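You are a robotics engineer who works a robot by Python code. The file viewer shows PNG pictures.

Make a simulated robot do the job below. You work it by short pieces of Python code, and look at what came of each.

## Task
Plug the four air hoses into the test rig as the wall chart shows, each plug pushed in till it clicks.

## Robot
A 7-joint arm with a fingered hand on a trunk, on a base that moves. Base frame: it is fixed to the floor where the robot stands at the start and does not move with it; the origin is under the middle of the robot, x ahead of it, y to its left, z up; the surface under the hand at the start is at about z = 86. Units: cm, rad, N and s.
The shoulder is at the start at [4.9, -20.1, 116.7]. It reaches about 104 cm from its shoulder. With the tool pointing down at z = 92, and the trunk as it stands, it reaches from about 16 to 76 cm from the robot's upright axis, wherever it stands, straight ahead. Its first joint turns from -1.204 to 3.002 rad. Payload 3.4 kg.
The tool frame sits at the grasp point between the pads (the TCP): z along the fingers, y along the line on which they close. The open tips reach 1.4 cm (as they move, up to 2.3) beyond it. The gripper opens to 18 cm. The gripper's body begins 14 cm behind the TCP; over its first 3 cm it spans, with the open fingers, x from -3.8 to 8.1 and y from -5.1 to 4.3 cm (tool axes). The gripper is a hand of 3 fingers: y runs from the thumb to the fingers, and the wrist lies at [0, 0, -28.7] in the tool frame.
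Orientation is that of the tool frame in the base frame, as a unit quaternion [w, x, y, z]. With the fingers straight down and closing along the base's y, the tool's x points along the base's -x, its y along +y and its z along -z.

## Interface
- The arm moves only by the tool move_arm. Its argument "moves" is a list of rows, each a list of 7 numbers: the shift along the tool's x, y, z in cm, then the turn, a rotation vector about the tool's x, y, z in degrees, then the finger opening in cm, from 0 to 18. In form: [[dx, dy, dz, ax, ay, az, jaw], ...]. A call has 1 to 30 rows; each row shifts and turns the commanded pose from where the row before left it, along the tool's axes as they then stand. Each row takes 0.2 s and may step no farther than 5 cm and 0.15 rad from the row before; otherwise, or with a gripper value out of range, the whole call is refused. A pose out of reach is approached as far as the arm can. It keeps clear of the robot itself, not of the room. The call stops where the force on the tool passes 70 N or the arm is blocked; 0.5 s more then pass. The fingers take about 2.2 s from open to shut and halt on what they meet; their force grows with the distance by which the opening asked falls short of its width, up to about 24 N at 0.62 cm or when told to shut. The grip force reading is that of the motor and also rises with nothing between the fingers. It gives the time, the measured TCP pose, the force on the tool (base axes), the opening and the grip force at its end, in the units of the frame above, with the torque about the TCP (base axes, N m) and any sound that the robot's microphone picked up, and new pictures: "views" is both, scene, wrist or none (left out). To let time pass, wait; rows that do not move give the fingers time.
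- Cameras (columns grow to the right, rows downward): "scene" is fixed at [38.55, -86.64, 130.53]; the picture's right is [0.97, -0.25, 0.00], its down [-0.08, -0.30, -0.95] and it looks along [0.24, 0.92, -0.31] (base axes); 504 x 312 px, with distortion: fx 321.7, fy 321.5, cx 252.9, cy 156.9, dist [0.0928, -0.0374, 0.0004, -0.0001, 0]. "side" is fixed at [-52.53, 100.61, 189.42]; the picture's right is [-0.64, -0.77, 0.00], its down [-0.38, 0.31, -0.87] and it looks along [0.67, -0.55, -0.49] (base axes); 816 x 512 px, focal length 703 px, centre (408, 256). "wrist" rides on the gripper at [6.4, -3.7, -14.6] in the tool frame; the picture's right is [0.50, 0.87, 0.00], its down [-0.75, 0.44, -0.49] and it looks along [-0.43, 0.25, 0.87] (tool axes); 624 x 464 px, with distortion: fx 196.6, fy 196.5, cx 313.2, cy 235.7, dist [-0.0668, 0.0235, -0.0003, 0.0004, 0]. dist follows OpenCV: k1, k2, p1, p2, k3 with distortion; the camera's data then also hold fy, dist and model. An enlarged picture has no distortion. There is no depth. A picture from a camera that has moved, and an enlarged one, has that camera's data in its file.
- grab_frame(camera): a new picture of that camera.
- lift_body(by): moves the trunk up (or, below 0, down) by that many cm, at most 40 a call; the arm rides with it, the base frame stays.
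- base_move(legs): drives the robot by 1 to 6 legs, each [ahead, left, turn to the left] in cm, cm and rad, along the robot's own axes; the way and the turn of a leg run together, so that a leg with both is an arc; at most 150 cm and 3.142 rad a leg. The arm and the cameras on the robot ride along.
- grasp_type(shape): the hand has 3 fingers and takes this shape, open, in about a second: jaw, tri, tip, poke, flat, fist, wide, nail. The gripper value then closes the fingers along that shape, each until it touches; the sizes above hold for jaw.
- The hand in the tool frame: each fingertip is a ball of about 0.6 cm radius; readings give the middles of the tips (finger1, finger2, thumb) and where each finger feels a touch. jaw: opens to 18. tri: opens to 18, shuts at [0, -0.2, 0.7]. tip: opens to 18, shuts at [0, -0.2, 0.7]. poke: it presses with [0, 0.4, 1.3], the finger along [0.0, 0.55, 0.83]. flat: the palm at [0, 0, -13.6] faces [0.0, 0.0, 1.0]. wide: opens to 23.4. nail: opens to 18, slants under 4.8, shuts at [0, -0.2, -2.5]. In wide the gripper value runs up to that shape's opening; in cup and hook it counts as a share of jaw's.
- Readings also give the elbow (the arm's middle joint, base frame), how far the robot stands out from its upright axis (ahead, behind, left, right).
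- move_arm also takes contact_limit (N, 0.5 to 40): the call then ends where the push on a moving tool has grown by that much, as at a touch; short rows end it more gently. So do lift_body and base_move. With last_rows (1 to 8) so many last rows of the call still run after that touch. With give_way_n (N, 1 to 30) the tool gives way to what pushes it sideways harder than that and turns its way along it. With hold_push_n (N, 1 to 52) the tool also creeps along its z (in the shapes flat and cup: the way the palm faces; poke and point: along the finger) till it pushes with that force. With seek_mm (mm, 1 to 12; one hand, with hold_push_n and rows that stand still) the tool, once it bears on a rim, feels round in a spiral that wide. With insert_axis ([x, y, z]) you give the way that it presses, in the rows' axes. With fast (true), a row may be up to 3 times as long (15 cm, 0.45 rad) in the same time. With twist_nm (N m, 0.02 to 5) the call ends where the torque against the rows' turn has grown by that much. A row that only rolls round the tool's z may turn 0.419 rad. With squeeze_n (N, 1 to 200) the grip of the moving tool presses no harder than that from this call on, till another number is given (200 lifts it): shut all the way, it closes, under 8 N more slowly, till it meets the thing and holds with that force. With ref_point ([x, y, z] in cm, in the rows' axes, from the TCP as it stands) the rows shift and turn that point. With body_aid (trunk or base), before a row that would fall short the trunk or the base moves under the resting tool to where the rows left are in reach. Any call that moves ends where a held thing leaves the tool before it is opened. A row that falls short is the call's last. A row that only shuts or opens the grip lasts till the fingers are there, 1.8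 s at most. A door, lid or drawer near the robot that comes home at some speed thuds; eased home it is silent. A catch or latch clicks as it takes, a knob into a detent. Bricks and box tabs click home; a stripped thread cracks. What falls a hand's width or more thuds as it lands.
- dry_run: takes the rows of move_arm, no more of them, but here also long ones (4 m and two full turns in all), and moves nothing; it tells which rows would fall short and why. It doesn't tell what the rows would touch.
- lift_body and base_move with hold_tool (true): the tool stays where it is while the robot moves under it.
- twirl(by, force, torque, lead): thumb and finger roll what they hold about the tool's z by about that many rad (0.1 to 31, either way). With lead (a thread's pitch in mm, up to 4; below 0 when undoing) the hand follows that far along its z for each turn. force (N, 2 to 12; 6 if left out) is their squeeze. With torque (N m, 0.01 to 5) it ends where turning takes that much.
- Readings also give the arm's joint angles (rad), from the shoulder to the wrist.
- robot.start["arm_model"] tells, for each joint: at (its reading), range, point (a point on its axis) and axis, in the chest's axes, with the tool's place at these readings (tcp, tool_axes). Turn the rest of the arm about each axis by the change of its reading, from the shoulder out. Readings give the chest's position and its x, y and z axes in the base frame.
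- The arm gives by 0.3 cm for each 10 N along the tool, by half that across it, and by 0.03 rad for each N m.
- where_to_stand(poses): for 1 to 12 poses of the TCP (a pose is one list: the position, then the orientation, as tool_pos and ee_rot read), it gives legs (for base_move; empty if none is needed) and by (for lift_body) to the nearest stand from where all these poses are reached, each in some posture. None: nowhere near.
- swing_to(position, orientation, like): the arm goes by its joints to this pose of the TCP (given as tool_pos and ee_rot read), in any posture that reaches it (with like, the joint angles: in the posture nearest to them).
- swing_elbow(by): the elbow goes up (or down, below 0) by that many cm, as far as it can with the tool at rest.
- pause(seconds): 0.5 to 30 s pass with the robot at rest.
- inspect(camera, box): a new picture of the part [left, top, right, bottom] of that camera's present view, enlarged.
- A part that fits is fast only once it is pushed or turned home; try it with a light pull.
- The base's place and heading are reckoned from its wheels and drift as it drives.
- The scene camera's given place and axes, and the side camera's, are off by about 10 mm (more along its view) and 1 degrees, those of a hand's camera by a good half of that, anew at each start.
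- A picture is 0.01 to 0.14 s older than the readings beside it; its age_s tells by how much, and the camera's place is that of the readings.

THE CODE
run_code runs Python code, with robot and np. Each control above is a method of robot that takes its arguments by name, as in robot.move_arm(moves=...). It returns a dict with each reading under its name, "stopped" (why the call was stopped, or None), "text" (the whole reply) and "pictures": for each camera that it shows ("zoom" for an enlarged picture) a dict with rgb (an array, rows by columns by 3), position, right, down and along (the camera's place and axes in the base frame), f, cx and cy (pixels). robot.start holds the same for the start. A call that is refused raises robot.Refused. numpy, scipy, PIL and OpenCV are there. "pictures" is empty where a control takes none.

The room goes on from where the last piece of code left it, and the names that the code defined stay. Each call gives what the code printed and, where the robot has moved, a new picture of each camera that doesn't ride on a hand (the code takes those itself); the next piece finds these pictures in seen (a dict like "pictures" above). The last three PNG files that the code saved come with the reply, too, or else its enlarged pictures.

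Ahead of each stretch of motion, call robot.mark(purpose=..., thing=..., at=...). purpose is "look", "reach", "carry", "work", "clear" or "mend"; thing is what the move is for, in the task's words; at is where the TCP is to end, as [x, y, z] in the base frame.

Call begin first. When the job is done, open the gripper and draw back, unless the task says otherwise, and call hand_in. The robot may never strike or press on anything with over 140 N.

Request:
begin()

```text
The code runs in /workdir/runs/start0.
time_s: 0.0
tool_pos: [43.18, -10.36, 115.91]
ee_rot: [-0.001, 0.001, 1.0, 0.0]
contact_force: [-0.3, 0.5, -0.1]
torque: [0.03, 0.04, 0.0]
finger_gap: 17.99
finger_force: 0.0
shape: jaw
fingertips: [[8.29, 4.71, 0.72], [-8.23, 4.89, 0.74], [-0.01, -9.66, 0.67]]
joint angles: [2.014, 0.646, -1.272, 1.731, -1.183, 2.009, 2.786]
elbow: [35.13, -41.04, 128.67]
trunk travel left (down, up): [-27.5, 26.7]
robot x, y, heading: [0.08, 0.1, 0.001]
stands out: [54.5, 25.5, 23.5, 49.2]
chest position: [3.24, -0.44, 116.94]
chest axes: [[0.9951, 0.0004, -0.0992], [0.0, 1.0, 0.0037], [0.0992, -0.0037, 0.9951]]
at 0 s; pictures: scene, side
```

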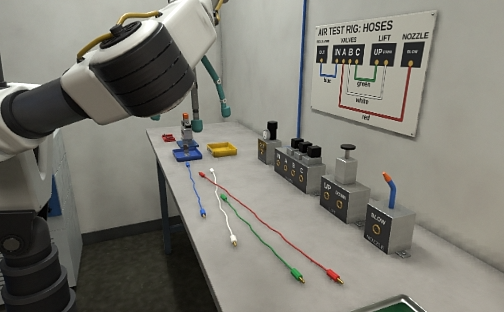

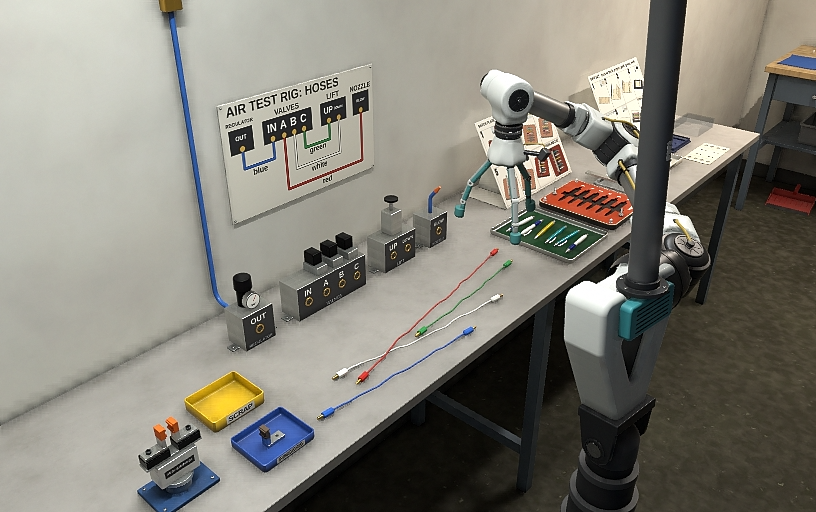

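```python
import numpy as np, cv2
from PIL import Image
print({k:(v if k not in('pictures','text') else None) for k,v in robot.start.items()})
for k,v in robot.start['pictures'].items():
    print(k,{a:b for a,b in v.items() if a!='rgb'}, v['rgb'].shape)
r=robot.inspect(camera='side',box=[205,55,385,235]); Image.fromarray(r['pictures']['zoom']['rgb']).save('a.png'); print(r['text'])
r=robot.inspect(camera='scene',box=[305,5,445,145]); Image.fromarray(r['pictures']['zoom']['rgb']).save('b.png')
r=robot.grab_frame(camera='wrist'); Image.fromarray(r['pictures']['wrist']['rgb']).save('c.png'); print({a:b for a,b in r['pictures']['wrist'].items() if a!='rgb'})
```

```text
{'stopped': None, 'text': None, 'time_s': 0.0, 'tool_pos': [43.18, -10.36, 115.91], 'ee_rot': [-0.001, 0.001, 1.0, 0.0], 'contact_force': [-0.3, 0.5, -0.1], 'torque': [0.03, 0.04, 0.0], 'finger_gap': 17.99, 'finger_force': 0.0, 'shape': 'jaw', 'fingertips': [[8.29, 4.71, 0.72], [-8.23, 4.89, 0.74], [-0.01, -9.66, 0.67]], 'joint angles': [2.014, 0.646, -1.272, 1.731, -1.183, 2.009, 2.786], 'elbow': [35.13, -41.04, 128.67], 'trunk travel left (down, up)': [-27.5, 26.7], 'robot x, y, heading': [0.08, 0.1, 0.001], 'stands out': [54.5, 25.5, 23.5, 49.2], 'chest position': [3.24, -0.44, 116.94], 'chest axes': [[0.9951, 0.0004, -0.0992], [0.0, 1.0, 0.0037], [0.0992, -0.0037, 0.9951]], 'pictures': None, 'arm_model': {'at': [2.01498, 0.64595, -1.272, 1.73119, -1.18403, 2.00975, 2.78555], 'range': [[-1.15192, 2.96706], [-0.40143, 2.56563], [-2.56563, 2.56563], [0.03491, 2.51327], [-2.86234, 2.86234], [-2.00713, 2.00713], [-3.00197, 3.00197]], 'point': [[1.59, -12.17, 0.08], [1.59, -19.66, 0.1], [9.9, -26.6, 4.12], [30.54, -40.33, 15.13], [36.11, -32.17, 21.6], [36.48, -9.3, 31.81], [37.04, -9.34, 26.34]], 'axis': [[-0.0004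, -1.0, 0.0037], [0.4328, -0.0035, -0.9015], [0.7196, -0.601, 0.3478], [-0.5734, -0.232, 0.7857], [0.2716, 0.851, 0.4495], [-0.9321, 0.3488, -0.0973], [0.1015, -0.0063, -0.9948]], 'slides': [False, False, False, False, False, False, False], 'tcp': [39.39, -9.48, 3.24], 'tool_axes': [[-0.9948, 0.0003, -0.1015], [0.0009, 1.0, -0.0063], [0.1015, -0.0063, -0.9948]]}}
scene {'position': array([ 38.55, -86.64, 130.53]), 'right': array([ 0.9681, -0.2504,  0.    ]), 'down': array([-0.0779, -0.3011, -0.9504]), 'along': array([ 0.238 ,  0.9201, -0.311 ]), 'f': 321.7, 'cx': 252.9, 'cy': 156.9, 'fy': 321.5, 'dist': array([ 0.0928, -0.0374,  0.0004, -0.0001,  0.    ]), 'model': 'radial', 'age_s': 0.082} (312, 504, 3)
wrist {'position': array([ 36.73, -14.09, 130.49]), 'right': array([-4.990e-01,  8.666e-01,  5.000e-04]), 'down': array([0.7541, 0.434 , 0.493 ]), 'along': array([ 0.427 ,  0.2465, -0.8701]), 'f': 196.6, 'cx': 313.2, 'cy': 235.7, 'fy': 196.5, 'dist': array([-0.0668,  0.0235, -0.0003,  0.0004,  0.    ]), 'model': 'radial', 'age_s': 0.086} (464, 624, 3)
side {'position': array([-52.53, 100.61, 189.42]), 'right': array([-0.6357, -0.7719,  0.    ]), 'down': array([-0.3818,  0.3144, -0.8691]), 'along': array([ 0.6709, -0.5525, -0.4946]), 'f': 703.4, 'cx': 408.0, 'cy': 256.0, 'age_s': 0.09} (512, 816, 3)
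2.84 times; it has an f, cx and cy of its own
{'position': array([ 36.73, -14.09, 130.49]), 'right': array([-4.990e-01,  8.666e-01,  5.000e-04]), 'down': array([0.7541, 0.434 , 0.493 ]), 'along': array([ 0.427 ,  0.2465, -0.8701]), 'f': 196.6, 'cx': 313.2, 'cy': 235.7, 'fy': 196.5, 'dist': array([-0.0668,  0.0235, -0.0003,  0.0004,  0.    ]), 'model': 'radial', 'age_s': 0.086}
at 0 s; pictures: a.png, b.png, c.png
```

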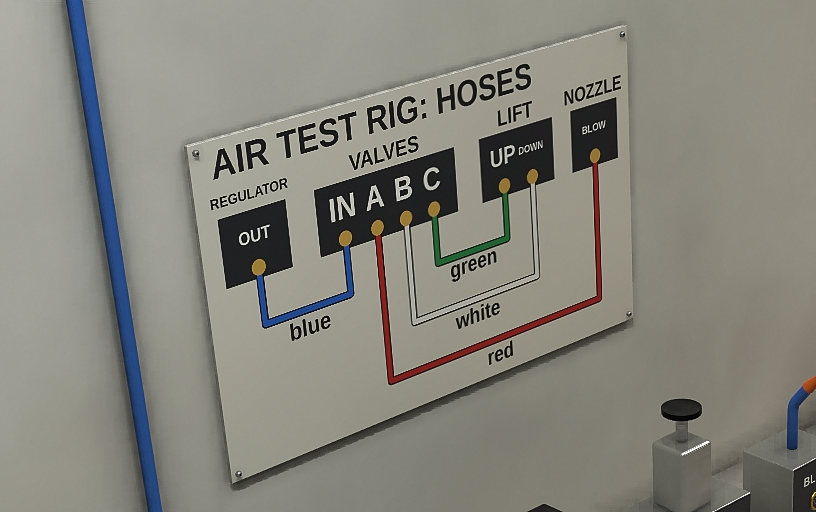

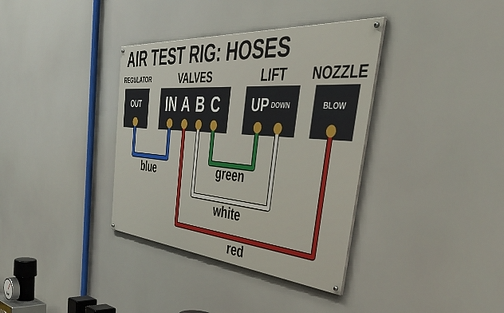

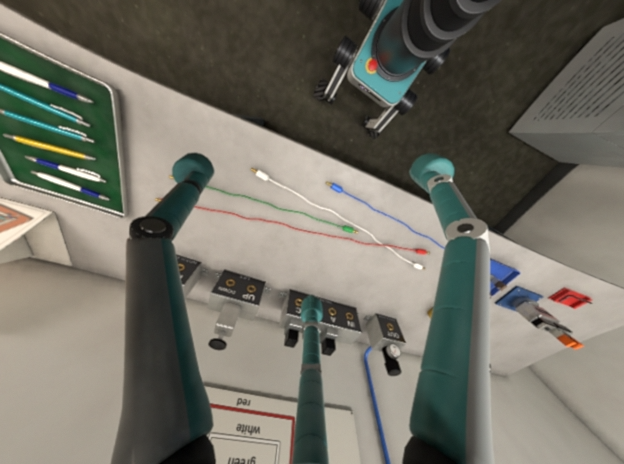

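```python
Z={}
def zoom(cam,box,name=None):
    r=robot.inspect(camera=cam,box=box); p=r['pictures']['zoom']
    if name:
        Image.fromarray(p['rgb']).save(name+'.png'); Z[name]=p
    return p
p=zoom('side',[215,240,375,360],'a'); print({a:b for a,b in p.items() if a!='rgb'},p['rgb'].shape)
zoom('side',[350,180,470,290],'b')
zoom('side',[305,235,525,425],'c')
```

```text
{'position': array([-52.53, 100.61, 189.42]), 'right': array([-0.6357, -0.7719,  0.    ]), 'down': array([-0.3818,  0.3144, -0.8691]), 'along': array([ 0.6709, -0.5525, -0.4946]), 'f': 3001.0, 'cx': 890.1, 'cy': 68.3, 'age_s': 0.09} (512, 816, 3)
at 0 s; pictures: a.png, b.png, c.png
```

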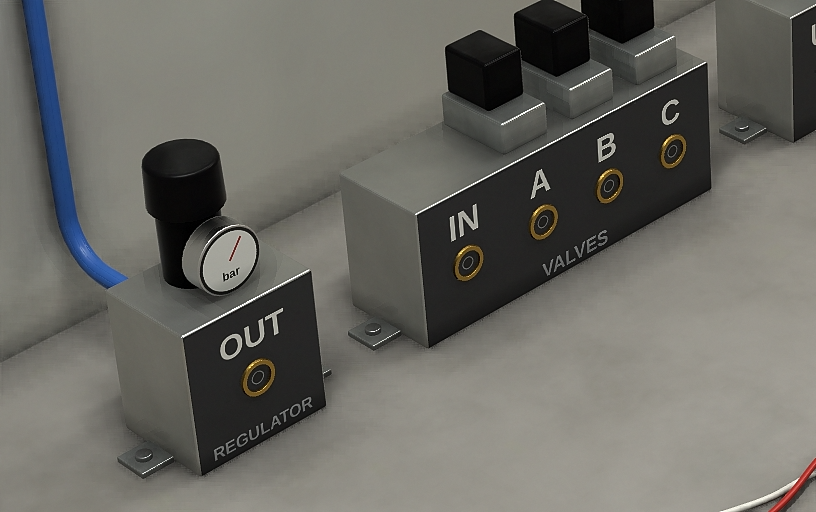

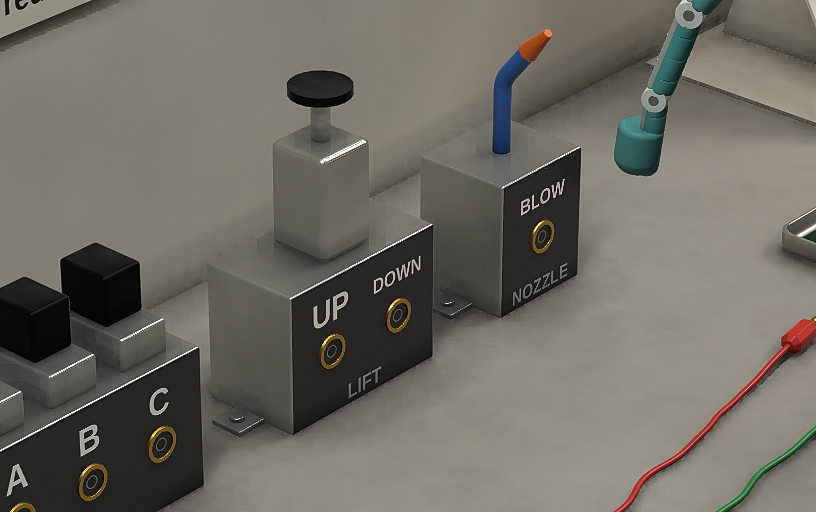

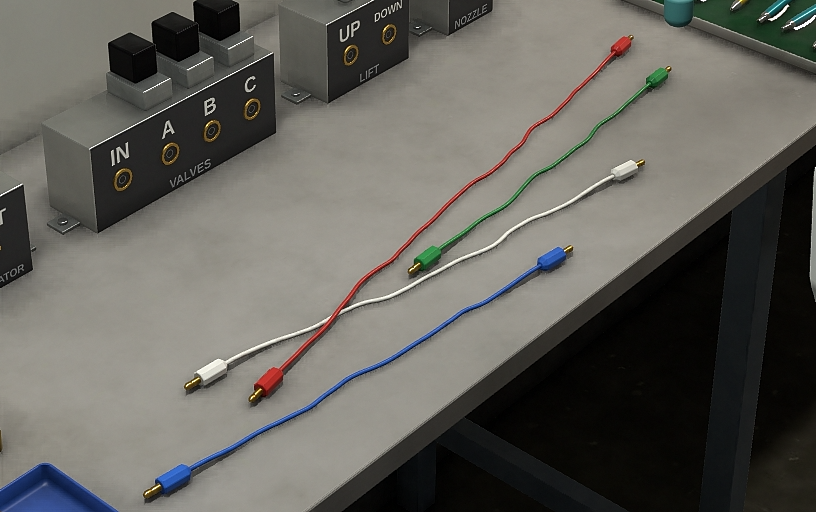

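```python
Z['sA']=Z['a'];Z['sB']=Z['b'];Z['sC']=Z['c']
zoom('scene',[250,130,340,200],'a');Z['cA']=Z['a']
zoom('scene',[315,165,425,265],'b');Z['cB']=Z['b']
zoom('scene',[175,155,255,255],'c');Z['cC']=Z['c']
```

```text
at 0 s; pictures: a.png, b.png, c.png
```

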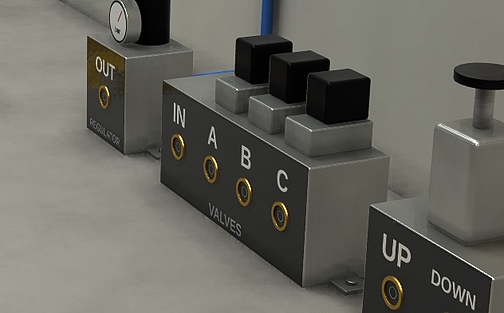

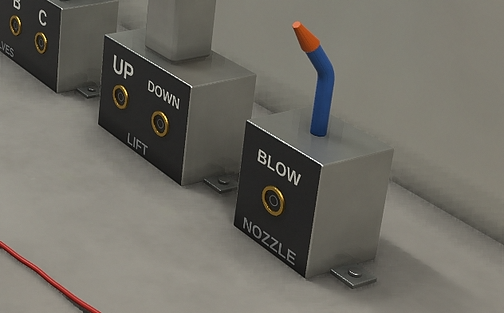

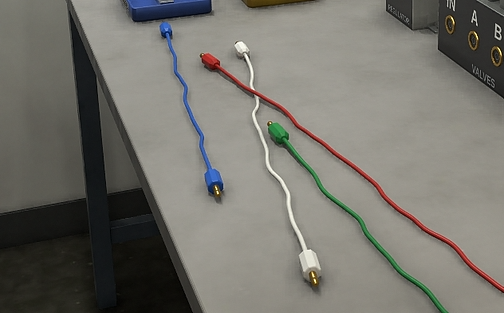

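```python
zoom('scene',[275,250,360,300],'a');Z['cD']=Z['a']
zoom('side',[305,350,400,430],'b');Z['sD']=Z['b']
zoom('side',[405,240,520,345],'c');Z['sE']=Z['c']
```

```text
at 0 s; pictures: a.png, b.png, c.png
```

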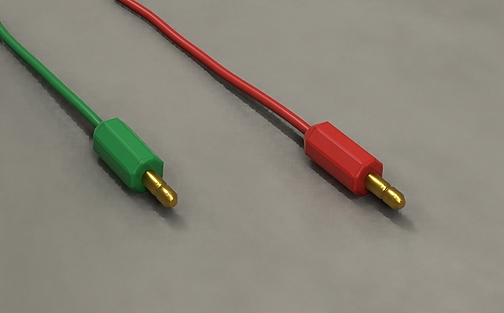

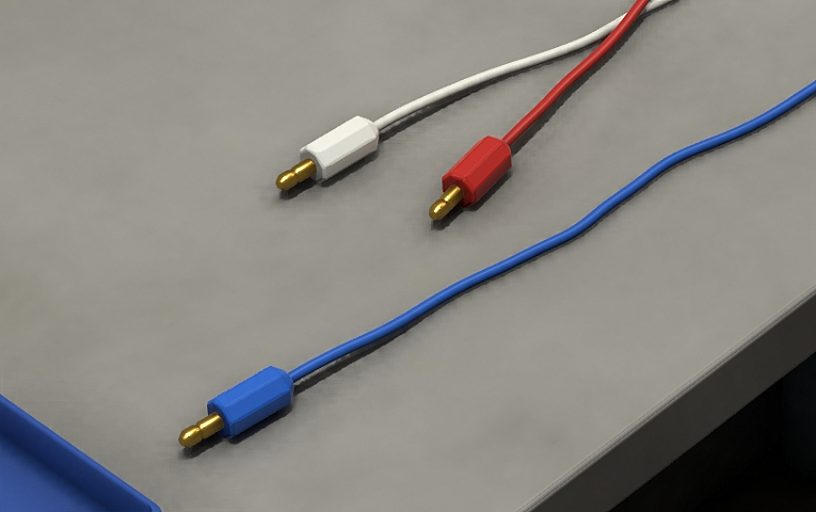

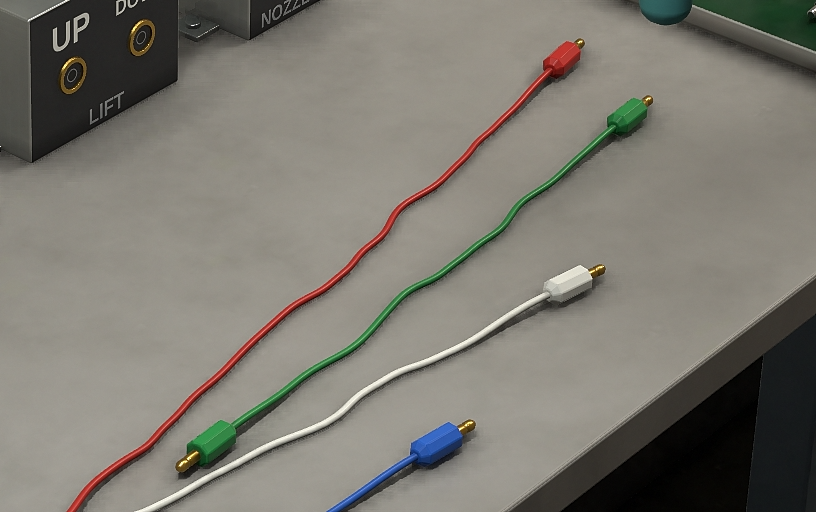

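```python
p=zoom('wrist',[170,235,420,365],'a');Z['wA']=Z['a']; print({a:b for a,b in p.items() if a!='rgb'},p['rgb'].shape)
zoom('wrist',[235,155,445,290],'b');Z['wB']=Z['b']
zoom('wrist',[130,155,275,235],'c');Z['wC']=Z['c']
```

```text
{'position': array([ 36.73, -14.09, 130.49]), 'right': array([-4.990e-01,  8.666e-01,  5.000e-04]), 'down': array([0.7541, 0.434 , 0.493 ]), 'along': array([ 0.427 ,  0.2465, -0.8701]), 'f': 469.9, 'cx': 358.6, 'cy': 67.9, 'age_s': 0.086} (458, 624, 3)
at 0 s; pictures: a.png, b.png, c.png
```

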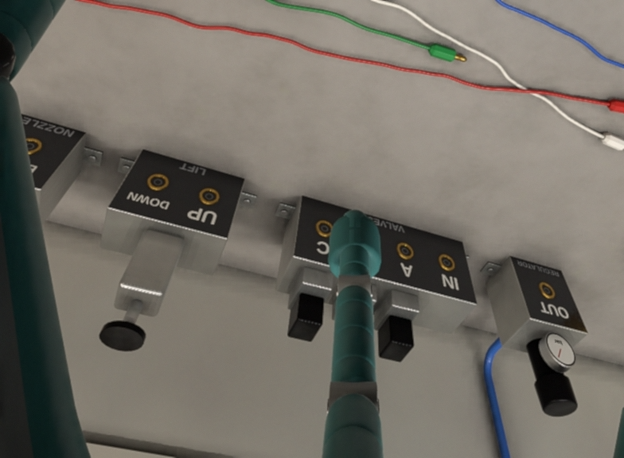

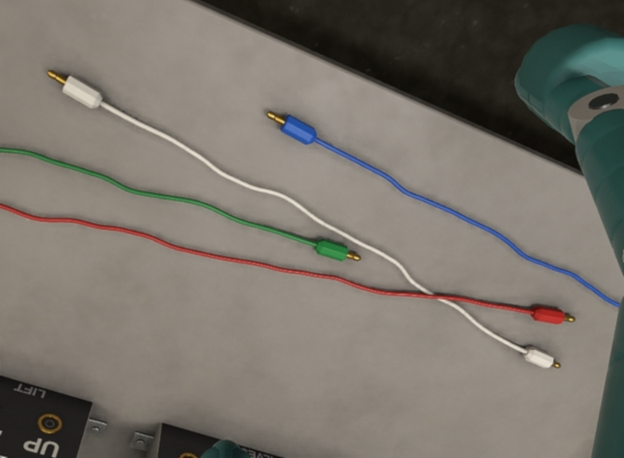

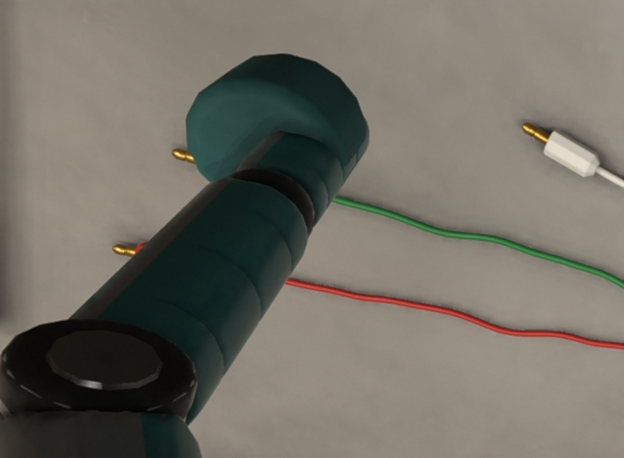

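```python
from scipy.spatial.transform import Rotation as Ro
from scipy.optimize import least_squares
np.set_printoptions(precision=2,suppress=True,linewidth=160)
def ray(p,u,v):
    if 'dist' in p and p['dist'] is not None and np.any(p['dist']):
        K=np.array([[p['f'],0,p['cx']],[0,p.get('fy',p['f']),p['cy']],[0,0,1]])
        x,y=cv2.undistortPoints(np.array([[[u,v]]],float),K,np.array(p['dist']))[0,0]
    else: x,y=(u-p['cx'])/p['f'],(v-p['cy'])/p['f']
    d=x*np.array(p['right'])+y*np.array(p['down'])+np.array(p['along'])
    return np.array(p['position'],float),d/np.linalg.norm(d)
def tri(rs):
    A=np.zeros((3,3));b=np.zeros(3)
    for o,d in rs:
        M=np.eye(3)-np.outer(d,d);A+=M;b+=M@o
    X=np.linalg.solve(A,b)
    return X,[round(float(np.linalg.norm(np.cross(X-o,d))),2) for o,d in rs]
def onz(r,z): o,d=r; return o+d*(z-o[2])/d[2]
obs={
'OUT':[('sA',258.5,377.5),('cA',104,97),('wA',547,290.5)],
'IN':[('sA',468.5,262.5),('cA',177.5,146.5),('wA',446.5,262.5)],
'A':[('sA',543,221.5),('cA',210.5,168.5),('wA',404.5,251)],
'B':[('sA',609.5,186),('cA',243.5,191.5)],
'C':[('sA',673,151.5),('cA',279.5,216),('wA',324.5,228)],
'UP':[('sB',332.5,351.5),('cB',120.5,97),('wA',209,196)],
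'DOWN':[('sB',398,315),('cB',160,124),('wA',157.5,182)],
'BLOW':[('sB',542.5,236),('cB',273,200),('wA',33,146)],
'r2tip':[('sE',583,41.5),('cD',403,205),('wC',113.5,249)],
'g2tip':[('sE',652,98.5),('cD',174,204),('wC',173,153)],
'w2tip':[('sE',605,268),('cC',316,287),('wC',523,127)],
'b2tip':[('sE',475,423),('cC',219,200),('wB',267,114)],
'g1tip':[('sE',177,469),('cC',269,123),('wB',360,258)],
'r1tip':[('sD',432,217),('cC',201,54),('wB',576,319)],
'w1tip':[('sD',278,185),('wB',560,365.5)],
'b1tip':[('sD',181,442),('cC',164,22)],
'r2b':[('sE',562,58),('cD',343,157)],
'g2b':[('sE',628,116),('cD',128,154)],
'w2b':[('sE',568,284),('cC',310,264),('wB',82.5,92)],
'b2b':[('sE',436,443),('cC',213.5,180),('wB',298.5,129.5)],
'g1b':[('sE',211,443),('cC',278,133),('wB',331.5,250)],
'r1b':[('sD',477,172),('cC',210,62),('wB',548.5,315)],
'w1b':[('sD',340,148),('cC',242,48),('wB',539.5,358)],
'b1b':[('sD',251,402),('cC',166,31)],
}
for k,o in obs.items():
    X,e=tri([ray(Z[n],u,v) for n,u,v in o]); print(k,X,e)
```

```text
OUT [75.82 39.66 89.58] [1.58, 0.75, 1.52]
IN [78.04 24.08 89.63] [1.74, 0.83, 1.64]
A [78.91 18.04 89.66] [1.82, 0.88, 1.72]
B [79.78 13.55 90.33] [1.05, 1.05]
C [80.42  6.97 89.66] [1.96, 0.88, 1.81]
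UP [82.45 -7.62 89.75] [2.15, 0.87, 1.92]
DOWN [ 83.27 -13.64  89.81] [2.26, 0.88, 1.98]
BLOW [ 85.11 -27.46  89.92] [2.41, 0.73, 2.06]
r2tip [ 70.23 -38.5   86.56] [2.54, 0.74, 1.96]
g2tip [ 62.7  -36.52  86.68] [2.47, 0.76, 1.83]
w2tip [ 51.84 -20.87  86.58] [2.23, 0.75, 1.56]
b2tip [46.22 -5.14 86.31] [2.05, 0.71, 1.38]
g1tip [53.03  9.25 86.19] [1.96, 0.58, 1.58]
r1tip [47.97 31.12 86.16] [1.63, 0.45, 1.42]
w1tip [53.32 34.24 85.72] [1.51, 1.51]
b1tip [44.48 44.71 86.73] [0.76, 0.76]
r2b [ 70.39 -34.76  86.45] [1.49, 1.49]
g2b [ 63.   -32.84  86.52] [1.46, 1.46]
w2b [ 51.89 -18.01  86.71] [2.22, 0.65, 1.64]
b2b [46.02 -2.23 86.62] [2.04, 0.57, 1.54]
g1b [53.57  6.52 86.27] [1.97, 0.63, 1.55]
r1b [48.89 28.45 86.13] [1.69, 0.54, 1.35]
w1b [53.1  31.54 86.24] [1.56, 0.49, 1.41]
b1b [44.63 41.79 86.53] [0.89, 0.89]
at 0 s; pictures: none, as the robot has not moved
```

```python
zoom('side',[440,120,570,255],'a');Z['sH']=Z['a']
zoom('scene',[160,40,250,145],'b');Z['cH']=Z['b']
zoom('side',[440,60,720,300],'c')
```

```text
at 0 s; pictures: a.png, b.png, c.png
```

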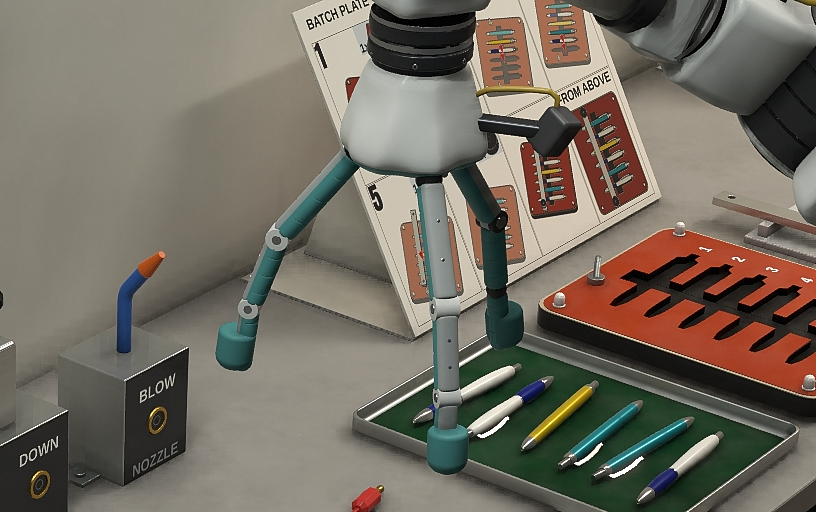

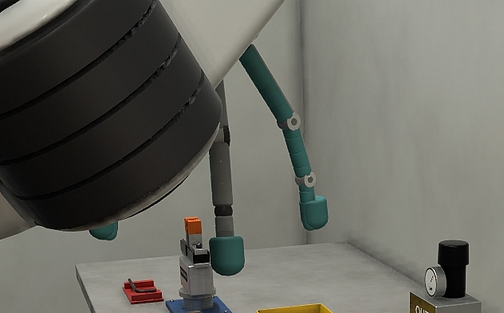

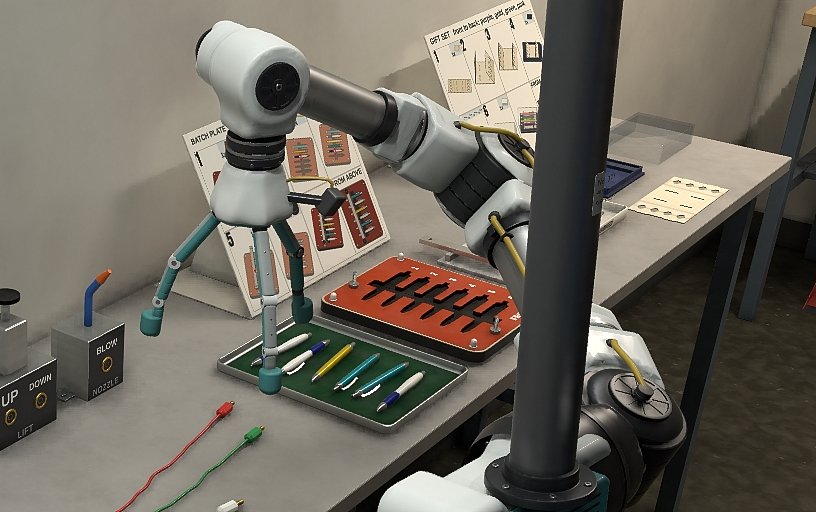

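```python
def proj(p,X):
    d=np.asarray(X,float)-np.array(p['position'])
    x,y,z=d@np.array(p['right']),d@np.array(p['down']),d@np.array(p['along'])
    x,y=x/z,y/z
    if p.get('dist') is not None and np.any(p['dist']):
        k1,k2,p1,p2,k3=p['dist'];r2=x*x+y*y;s=1+k1*r2+k2*r2**2+k3*r2**3
        x,y=x*s+2*p1*x*y+p2*(r2+2*x*x),y*s+p1*(r2+2*y*y)+2*p2*x*y
    return np.array([p['f']*x+p['cx'],p.get('fy',p['f'])*y+p['cy']])
def Rq(q): return Ro.from_quat([q[1],q[2],q[3],q[0]])
def qR(R): q=R.as_quat(); return [float(q[3]),float(q[0]),float(q[1]),float(q[2])]
S=robot.start
P0=np.array(S['tool_pos']);R0=Rq(S['ee_rot'])
tips=[P0+R0.apply(t) for t in S['fingertips']]
for n in ['sH','cH']:
    print(n,[proj(Z[n],t) for t in tips])
print([proj(S['pictures']['wrist'],t) for t in tips])
for n,b in zip('abc',[[150,135,240,215],[390,135,480,215],[275,280,350,350]]):
    p=zoom('wrist',b,n); im=p['rgb'].copy()
    for t in tips:
        u=proj(p,t); cv2.circle(im,(int(u[0]),int(u[1])),int(p['f']*0.6/np.dot(t-p['position'],p['along'])),(255,0,0),1)
    Image.fromarray(im).save(n+'.png')
```

```text
sH [array([497.75, 476.25]), array([295.65, 378.47]), array([554.01, 356.68])]
cH [array([100.83, 230.34]), array([302.7 , 221.14]), array([218.89, 263.28])]
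[array([421.4, 166.8]), array([314.27, 300.75]), array([203.26, 166.83])]
at 0 s; pictures: a.png, b.png, c.png
```

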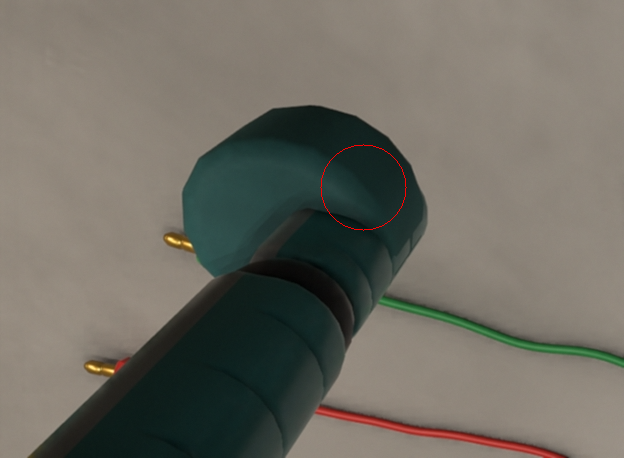

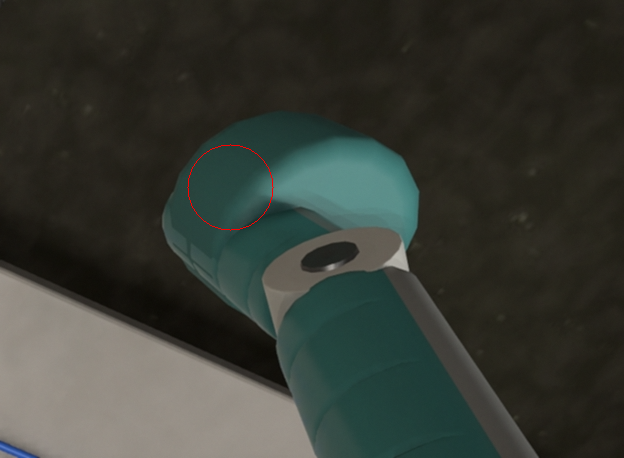

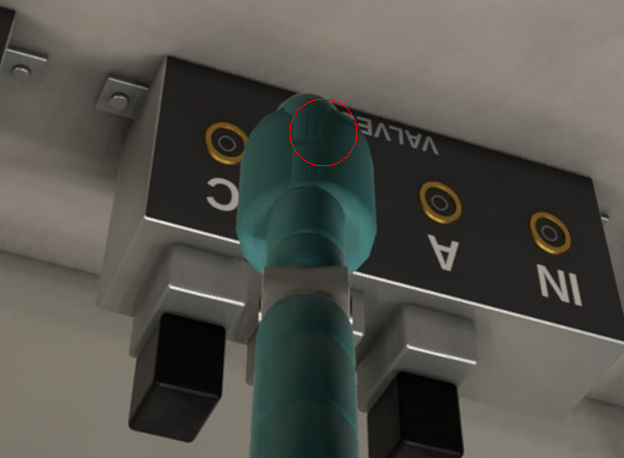

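```python
# bundle adjustment with priors
CAM={'sA':'side','sB':'side','sC':'side','sD':'side','sE':'side','sH':'side','cA':'scene','cB':'scene','cC':'scene','cD':'scene','cH':'scene','wA':'wrist','wB':'wrist','wC':'wrist'}
def corr(p,c):
    # c: 3 shift (camera axes), 3 rot (camera axes)
    M=np.array([p['right'],p['down'],p['along']],float).T
    U,_,Vt=np.linalg.svd(M);M=U@Vt
    M2=M@Ro.from_rotvec(c[3:]).as_matrix()
    q=dict(p);q['position']=np.array(p['position'])+M@c[:3];q['right'],q['down'],q['along']=M2.T
    return q
Z['wF']=zoom('wrist',[275,280,350,350]);CAM['wF']='wrist'
names=list(obs)
X0=np.array([tri([ray(Z[n],u,v) for n,u,v in obs[k]])[0] for k in names])
known=[('sH',447,462,tips[0]),('sH',239,362,tips[1]),('sH',501,340,tips[2]),('cH',311,221,tips[1]),('cH',228,265,tips[2]),('wF',307,124,tips[1])]
ci={'side':0,'scene':1,'wrist':2}
def res(x):
    C=x[:18].reshape(3,6);X=x[18:].reshape(-1,3);r=[]
    PP={n:corr(Z[n],C[ci[CAM[n]]]) for n in CAM}
    for k,Xk in zip(names,X):
        for n,u,v in obs[k]: r+=list((proj(PP[n],Xk)-[u,v])/1.2)
    for n,u,v,Xk in known: r+=list((proj(PP[n],Xk)-[u,v])/4)
    for i,s in enumerate([1,1,.55]):
        r+=list(C[i,:3]/(np.array([.7,.7,1.2])*s))+list(C[i,3:]/(0.012*s))
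    zb=[X[names.index(k),2] for k in names if k.endswith('b') and len(k)==3]
    r+=list((np.array(zb)-np.mean(zb))/0.05)
    zp=X[:8,2]; r+=list((zp-zp.mean())/0.05)
    return np.array(r)
sol=least_squares(res,np.r_[np.zeros(18),X0.ravel()])
C=sol.x[:18].reshape(3,6);print(C[:,:3],np.degrees(C[:,3:]),sol.cost)
PT={k:X for k,X in zip(names,sol.x[18:].reshape(-1,3))}
for k in names: print(k,PT[k])
```

```text
[[ 0.13  0.18  0.96]
 [-0.26 -0.4  -0.63]
 [ 0.12 -0.21 -0.61]] [[-0.29  1.12  0.15]
 [-0.23 -0.24  0.35]
 [-0.4   0.34 -0.21]] 19.86767765001159
OUT [73.73 37.79 90.38]
IN [75.88 22.46 90.39]
A [76.73 16.54 90.39]
B [77.45 11.1  90.38]
C [78.21  5.64 90.38]
UP [80.23 -8.73 90.37]
DOWN [ 81.09 -14.67  90.38]
BLOW [ 82.97 -28.41  90.38]
r2tip [ 68.56 -39.36  86.72]
g2tip [ 61.16 -37.38  86.75]
w2tip [ 50.38 -21.63  86.67]
b2tip [44.76 -5.92 86.62]
g1tip [51.48  8.26 86.69]
r1tip [46.46 29.88 86.79]
w1tip [51.32 32.92 86.72]
b1tip [42.76 42.79 86.85]
r2b [ 67.75 -36.68  86.79]
g2b [ 60.59 -34.65  86.8 ]
w2b [ 50.42 -18.79  86.82]
b2b [44.58 -3.   86.84]
g1b [51.99  5.56 86.78]
r1b [47.37 27.24 86.79]
w1b [51.49 30.17 86.83]
b1b [42.89 39.94 86.79]
at 0 s; pictures: 023_zoom.png
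```

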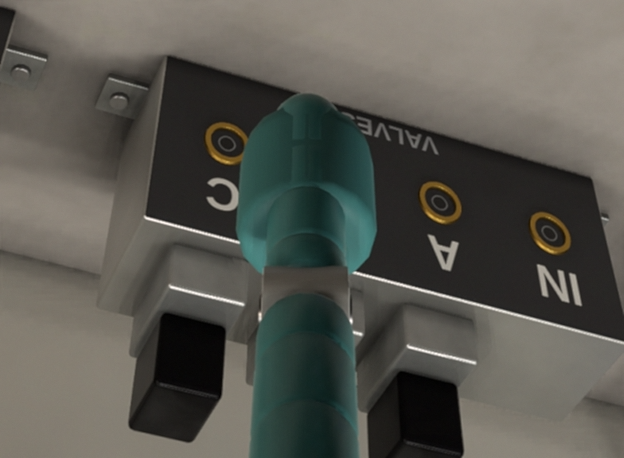

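```python
AM=S['arm_model']
q_at=np.array(AM['at']);JR=np.array(AM['range']);JP=np.array(AM['point']);JA=np.array(AM['axis']);JA=JA/np.linalg.norm(JA,axis=1)[:,None]
def fk_chest(q):
    R=np.eye(3);t=np.zeros(3);pts=[]
    for i in range(7):
        pts.append(R@JP[i]+t)
        Ri=Ro.from_rotvec(JA[i]*(q[i]-q_at[i])).as_matrix()
        t=t+R@(JP[i]-Ri@JP[i]);R=R@Ri
    return R@np.array(AM['tcp'])+t,R@np.array(AM['tool_axes']).T,np.array(pts)
def fk(q,ch):
    cp,cR=ch;p,R,pts=fk_chest(q);return cp+cR@p,cR@R,cp+pts@cR.T
def chest(r): return np.array(r['chest position']),np.array(r['chest axes']).T
print(fk(S['joint angles'],chest(S)))
UP=np.array([0,0,1.])
def grip_R(az,th,top='thumb'):
    a=np.array([np.cos(az),np.sin(az),0]);z=a*np.sin(th)-UP*np.cos(th);e=a*np.cos(th)+UP*np.sin(th)
    y=-e;x=np.cross(y,z);R=Ro.from_matrix(np.array([x,y,z]).T)
    if top=='f1': R=R*Ro.from_rotvec([0,0,-np.radians(120)])
    if top=='f2': R=R*Ro.from_rotvec([0,0,np.radians(120)])
    return R
print(grip_R(0,1,'f1').apply([.866,.5,0]))
def ik(p,R,ch,q0,w=0.03):
    def f(q):
        pp,RR,pts=fk(q,ch)
        return np.r_[(pp-p),20*Ro.from_matrix(RR@R.as_matrix().T).as_rotvec(),w*(q-q0),0.3*np.maximum(0,np.abs(q-JR.mean(1))-(np.diff(JR)[:,0]/2-0.3))]
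    s=least_squares(f,np.clip(q0,JR[:,0]+1e-3,JR[:,1]-1e-3),bounds=(JR[:,0],JR[:,1]))
    return s.x,np.linalg.norm(s.fun[:6]),fk(s.x,ch)[2][3]
d=PT['OUT']-PT['BLOW'];AZ=np.arctan2(-d[0],d[1]);print('rig az',np.degrees(AZ))
th=np.radians(55)
for top in ['thumb','f1']:
    print(top)
    for k in ['r1','r2','g1','g2','w1','w2','b1','b2']:
        d=PT[k+'tip']-PT[k+'b'];az=np.arctan2(d[1],d[0])
        q,e,el=ik(PT[k+'b']+[0,0,1],grip_R(az,th,top),chest(S),np.array(S['joint angles']))
        print(k,round(np.degrees(az)),q,round(e,2),el)
    for k in ['OUT','A','C','DOWN','BLOW']:
        q,e,el=ik(PT[k]+[-2,0,1],grip_R(AZ,th,top),chest(S),np.array(S['joint angles']))
        print(k,q,round(e,2),el)
```

```text
(array([ 42.74,  -9.89, 116.19]), array([[-1.,  0.,  0.],
       [ 0.,  1., -0.],
       [-0., -0., -1.]]), array([[  4.83, -12.61, 116.82],
       [  4.83, -20.1 , 116.81],
       [ 13.5 , -27.05, 119.95],
       [ 35.14, -40.82, 128.79],
       [ 41.33, -32.68, 134.7 ],
       [ 42.73,  -9.85, 144.91],
       [ 42.74,  -9.86, 139.41]]))
[ 0.54 -0.    0.84]
rig az 7.950558641321382
thumb
r1 109 [ 1.36  0.31 -1.44  1.76  1.83 -0.83  2.46] 0.0 [ 40.73 -28.95 105.69]
r2 -73 [ 1.84  0.53 -2.08  1.38 -2.15  1.71  2.15] 0.0 [ 39.27 -37.01 121.21]
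g1 101 [ 2.14  0.59 -2.57  2.21  1.43  0.17  3.  ] 5.12 [ 35.37 -40.13 129.35]
g2 -78 [ 1.96  0.47 -2.27  1.55 -1.95  1.73  2.4 ] 0.0 [ 39.28 -35.42 125.18]
w1 93 [ 1.82  0.18 -2.02  1.79  2.   -0.18  2.74] 0.0 [ 42.94 -24.32 121.44]
w2 -91 [ 1.99  0.09 -2.34  1.52 -1.46  1.8   2.8 ] 0.0 [ 42.04 -21.32 127.07]
b1 93 [ 0.66 -0.19 -0.96  1.8   0.79 -1.33  2.83] 0.0 [ 26.27 -10.15  86.28]
b2 -87 [ 2.   -0.28 -2.31  1.38 -1.23  1.81  2.89] 0.0 [ 39.86  -7.16 126.68]
OUT [ 1.44 -0.4  -1.34  0.9  -2.81  1.23  1.2 ] 1.25 [ 38.3   -2.19 109.73]
A [ 1.89  0.01 -1.97  1.39 -2.31  1.04  1.63] 0.0 [ 42.64 -17.39 124.17]
C [ 1.91  0.27 -1.99  1.57 -2.38  0.98  1.59] 0.0 [ 41.96 -27.41 124.52]
DOWN [ 1.9   0.72 -2.01  1.65 -2.38  0.72  1.3 ] 0.0 [ 35.19 -43.2  122.77]
BLOW [ 1.85  0.95 -1.98  1.5  -2.12  0.5   0.83] 0.0 [ 29.35 -49.75 120.08]
f1
r1 109 [ 1.62  0.27 -1.99  1.47 -0.47  0.62  2.72] 0.0 [ 42.6  -27.48 113.67]
r2 -73 [ 1.93  0.46 -2.27  1.37 -2.02  1.6   0.12] 0.0 [ 39.74 -34.85 124.21]
g1 101 [ 1.49  0.78 -1.79  1.61 -0.68  0.82  2.72] 0.0 [ 33.93 -44.81 111.  ]
g2 -78 [ 1.97  0.47 -2.28  1.55 -1.94  1.72  0.31] 0.0 [ 39.29 -35.36 125.24]
w1 93 [ 1.73  0.21 -2.15  1.57 -0.2   0.27  2.72] 0.0 [ 43.06 -25.49 117.53]
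w2 -91 [ 1.99  0.09 -2.34  1.52 -1.47  1.8   0.71] 0.0 [ 42.08 -21.44 126.93]
b1 93 [ 1.77 -0.02 -2.18  1.66 -0.03 -0.    2.72] 0.0 [ 43.23 -16.65 119.05]
b2 -87 [ 1.98 -0.26 -2.28  1.38 -1.26  1.84  0.81] 0.0 [ 40.23  -7.71 126.01]
OUT [ 1.48 -0.4  -1.79  1.05  0.49 -1.23  2.66] 0.95 [ 38.31  -2.18 109.82]
A [ 1.54  0.13 -1.8   1.63  0.43 -1.29  2.71] 0.0 [ 42.97 -22.1  111.07]
C [ 1.59  0.39 -1.86  1.79  0.41 -1.18  2.71] 0.0 [ 41.42 -31.87 113.06]
DOWN [ 1.79  0.78 -2.12  1.86  0.36 -0.8   2.71] 0.0 [ 34.11 -45.21 118.66]
BLOW [ 1.89  0.96 -2.27  1.74  0.37 -0.5   2.62] 0.0 [ 28.77 -50.21 120.2 ]
at 0 s; pictures: none, as the robot has not moved
```

```python
def poses(top,th):
    L=[]
    for k,pt in [('r1','A'),('r2','BLOW'),('g1','C'),('g2','UP'),('w1','B'),('w2','DOWN'),('b2','IN'),('b1','OUT')]:
        d=PT[k+'tip']-PT[k+'b'];az=np.arctan2(d[1],d[0])
        L.append((k,PT[k+'b']+[0,0,1],grip_R(az,th,top)));L.append((pt,PT[pt]+[-2,0,1],grip_R(AZ,th,top)))
    return L
for top in ['thumb','f1']:
    L=poses(top,th)
    for sub in [L[:12],L[4:]]:
        r=robot.where_to_stand(poses=[list(map(float,p))+qR(R) for _,p,R in sub]);print(top,r['text'])
def rows_to(p0,Ra,p1,Rb):
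    return list(map(float,Ra.inv().apply(p1-p0)))+list(map(float,np.degrees((Ra.inv()*Rb).as_rotvec())))
_,p,R=poses('f1',th)[0]
r=robot.dry_run(moves=[rows_to(P0,R0,p,R)+[5]]);print({k:v for k,v in r.items() if k!='pictures'})
print(onz(ray(S['pictures']['wrist'],510,132),0),onz(ray(S['pictures']['wrist'],560,162),0))
for u in [(0,15),(150,85),(300,143),(480,222)]: print(onz(ray(S['pictures']['wrist'],*u),86))
```

```text
thumb legs: []
by: 0.0
thumb legs: [[7.5, 7.5, 0.0]]
by: 0.0
f1 legs: []
by: 0.0
f1 legs: [[7.5, 7.5, 0.0]]
by: 0.0
{'stopped': None, 'text': 'every row is in reach\nfingertips at the last pose, as now bent (base frame): [[45.3, 33.1, 95.3], [55.8, 28.0, 83.6], [40.1, 22.6, 83.6]]', 'every row is in reach': '', 'fingertips at the last pose, as now bent (base frame)': [[45.3, 33.1, 95.3], [55.8, 28.0, 83.6], [40.1, 22.6, 83.6]]}
[-21.93  90.52   0.  ] [-27.26 134.73   0.  ]
[ 48.81 -62.74  86.  ]
[ 45.69 -44.24  86.  ]
[ 40.76 -14.9   86.  ]
[33.44 34.   86.  ]
at 0 s; pictures: scene, side
```

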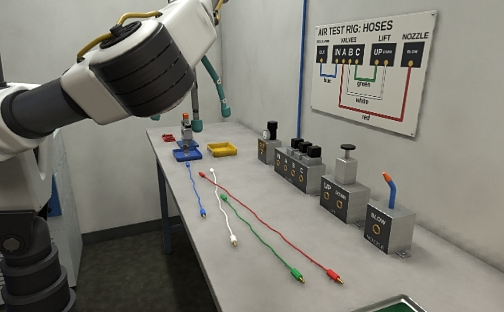

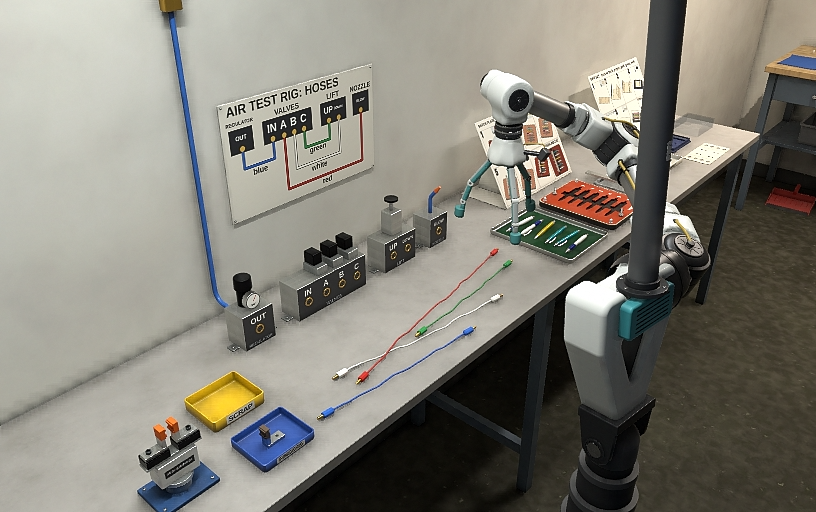

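```python
import time
def rot(a,t):
    K=np.array([[0,-a[2],a[1]],[a[2],0,-a[0]],[-a[1],a[0],0]]);return np.eye(3)+np.sin(t)*K+(1-np.cos(t))*K@K
TCP0=np.array(AM['tcp']);TA0=np.array(AM['tool_axes']).T
def fkJ(q,ch):
    R=ch[1].copy();t=ch[0].copy();pts=[];ax=[]
    for i in range(7):
        pts.append(R@JP[i]+t);ax.append(R@JA[i])
        Ri=rot(JA[i],q[i]-q_at[i]);t=t+R@(JP[i]-Ri@JP[i]);R=R@Ri
    p=R@TCP0+t;pts=np.array(pts);ax=np.array(ax)
    return p,R@TA0,np.vstack([np.cross(ax,p-pts).T,25*ax.T]),pts
mid=JR.mean(1);half=np.diff(JR)[:,0]/2
def track(q,ch,p,Rm,it=3,k=0.0):
    for _ in range(it):
        pp,RR,J,pts=fkJ(q,ch);E=Rm@RR.T
        e=np.r_[p-pp,25*0.5*np.array([E[2,1]-E[1,2],E[0,2]-E[2,0],E[1,0]-E[0,1]])]
        Ji=J.T@np.linalg.inv(J@J.T+1.0*np.eye(6));u=(q-mid)/half
        q=np.clip(q+Ji@e+(np.eye(7)-Ji@J)@(-0.04*u**7),JR[:,0],JR[:,1])
    return q,np.linalg.norm(e),pts
def simseq(top,th,bx,by,lift,verbose=False):
    cp,cR=chest(S);ch=(cp+[bx,by,lift],cR);q=np.array(S['joint angles'])
    p=P0+[bx,by,lift];R=R0;worst=[];out=[]
    for k,p1,R1 in poses(top,th):
        rv=(R.inv()*R1).as_rotvec();n=12;m=9;s6=9;emax=0
        for i in range(1,n+1):
            s=i/n;q,e,pts=track(q,ch,p+(p1-p)*s+UP*8*np.sin(np.pi*s),(R*Ro.from_rotvec(rv*s)).as_matrix())
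            m=min(m,(half-np.abs(q-mid)).min());s6=min(s6,abs(q[5]));emax=max(emax,e)
        p,R=p1,R1;out.append((m,s6,emax))
        if verbose: print(k,q,round(m,2),round(s6,2),round(emax,2),pts[3])
    out=np.array(out);return out[:,0].min(),out[:,1].min(),out[:,2].max()
t0=time.time()
for top in ['thumb','f1']:
  for bx,by in [(0,15),(0,30),(5,20),(-5,30),(5,35)]:
    for lift in [0,12,22]:
        print(top,bx,by,lift,np.array(simseq(top,th,bx,by,lift)))
print(time.time()-t0)
```

```text
thumb 0 15 0 [  0.     0.01 128.  ]
thumb 0 15 12 [  0.     0.01 116.25]
thumb 0 15 22 [  0.     0.01 120.95]
thumb 0 30 0 [  0.     0.01 119.45]
thumb 0 30 12 [ 0.    0.   90.76]
thumb 0 30 22 [  0.     0.05 135.42]
thumb 5 20 0 [  0.     0.01 106.08]
thumb 5 20 12 [  0.     0.04 122.48]
thumb 5 20 22 [ 0.    0.09 36.77]
thumb -5 30 0 [  0.     0.01 123.86]
thumb -5 30 12 [ 0.    0.01 95.61]
thumb -5 30 22 [  0.     0.01 130.45]
thumb 5 35 0 [ 0.    0.01 55.82]
thumb 5 35 12 [ 0.    0.08 65.62]
thumb 5 35 22 [ 0.    0.05 82.16]
f1 0 15 0 [ 0.    0.08 35.6 ]
f1 0 15 12 [0.   0.03 6.1 ]
f1 0 15 22 [0.   0.   5.75]
f1 0 30 0 [ 0.    0.1  34.09]
f1 0 30 12 [0.   0.02 7.33]
f1 0 30 22 [0.   0.03 3.51]
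f1 5 20 0 [ 0.    0.08 38.91]
f1 5 20 12 [0.   0.02 6.66]
f1 5 20 22 [0.   0.   5.21]
f1 -5 30 0 [ 0.    0.03 30.2 ]
f1 -5 30 12 [ 0.    0.02 22.01]
f1 -5 30 22 [ 0.    0.02 62.84]
f1 5 35 0 [ 0.    0.21 63.75]
f1 5 35 12 [ 0.    0.02 15.92]
f1 5 35 22 [0.   0.02 1.86]
9.858583211898804
at 0 s; pictures: none, as the robot has not moved
```

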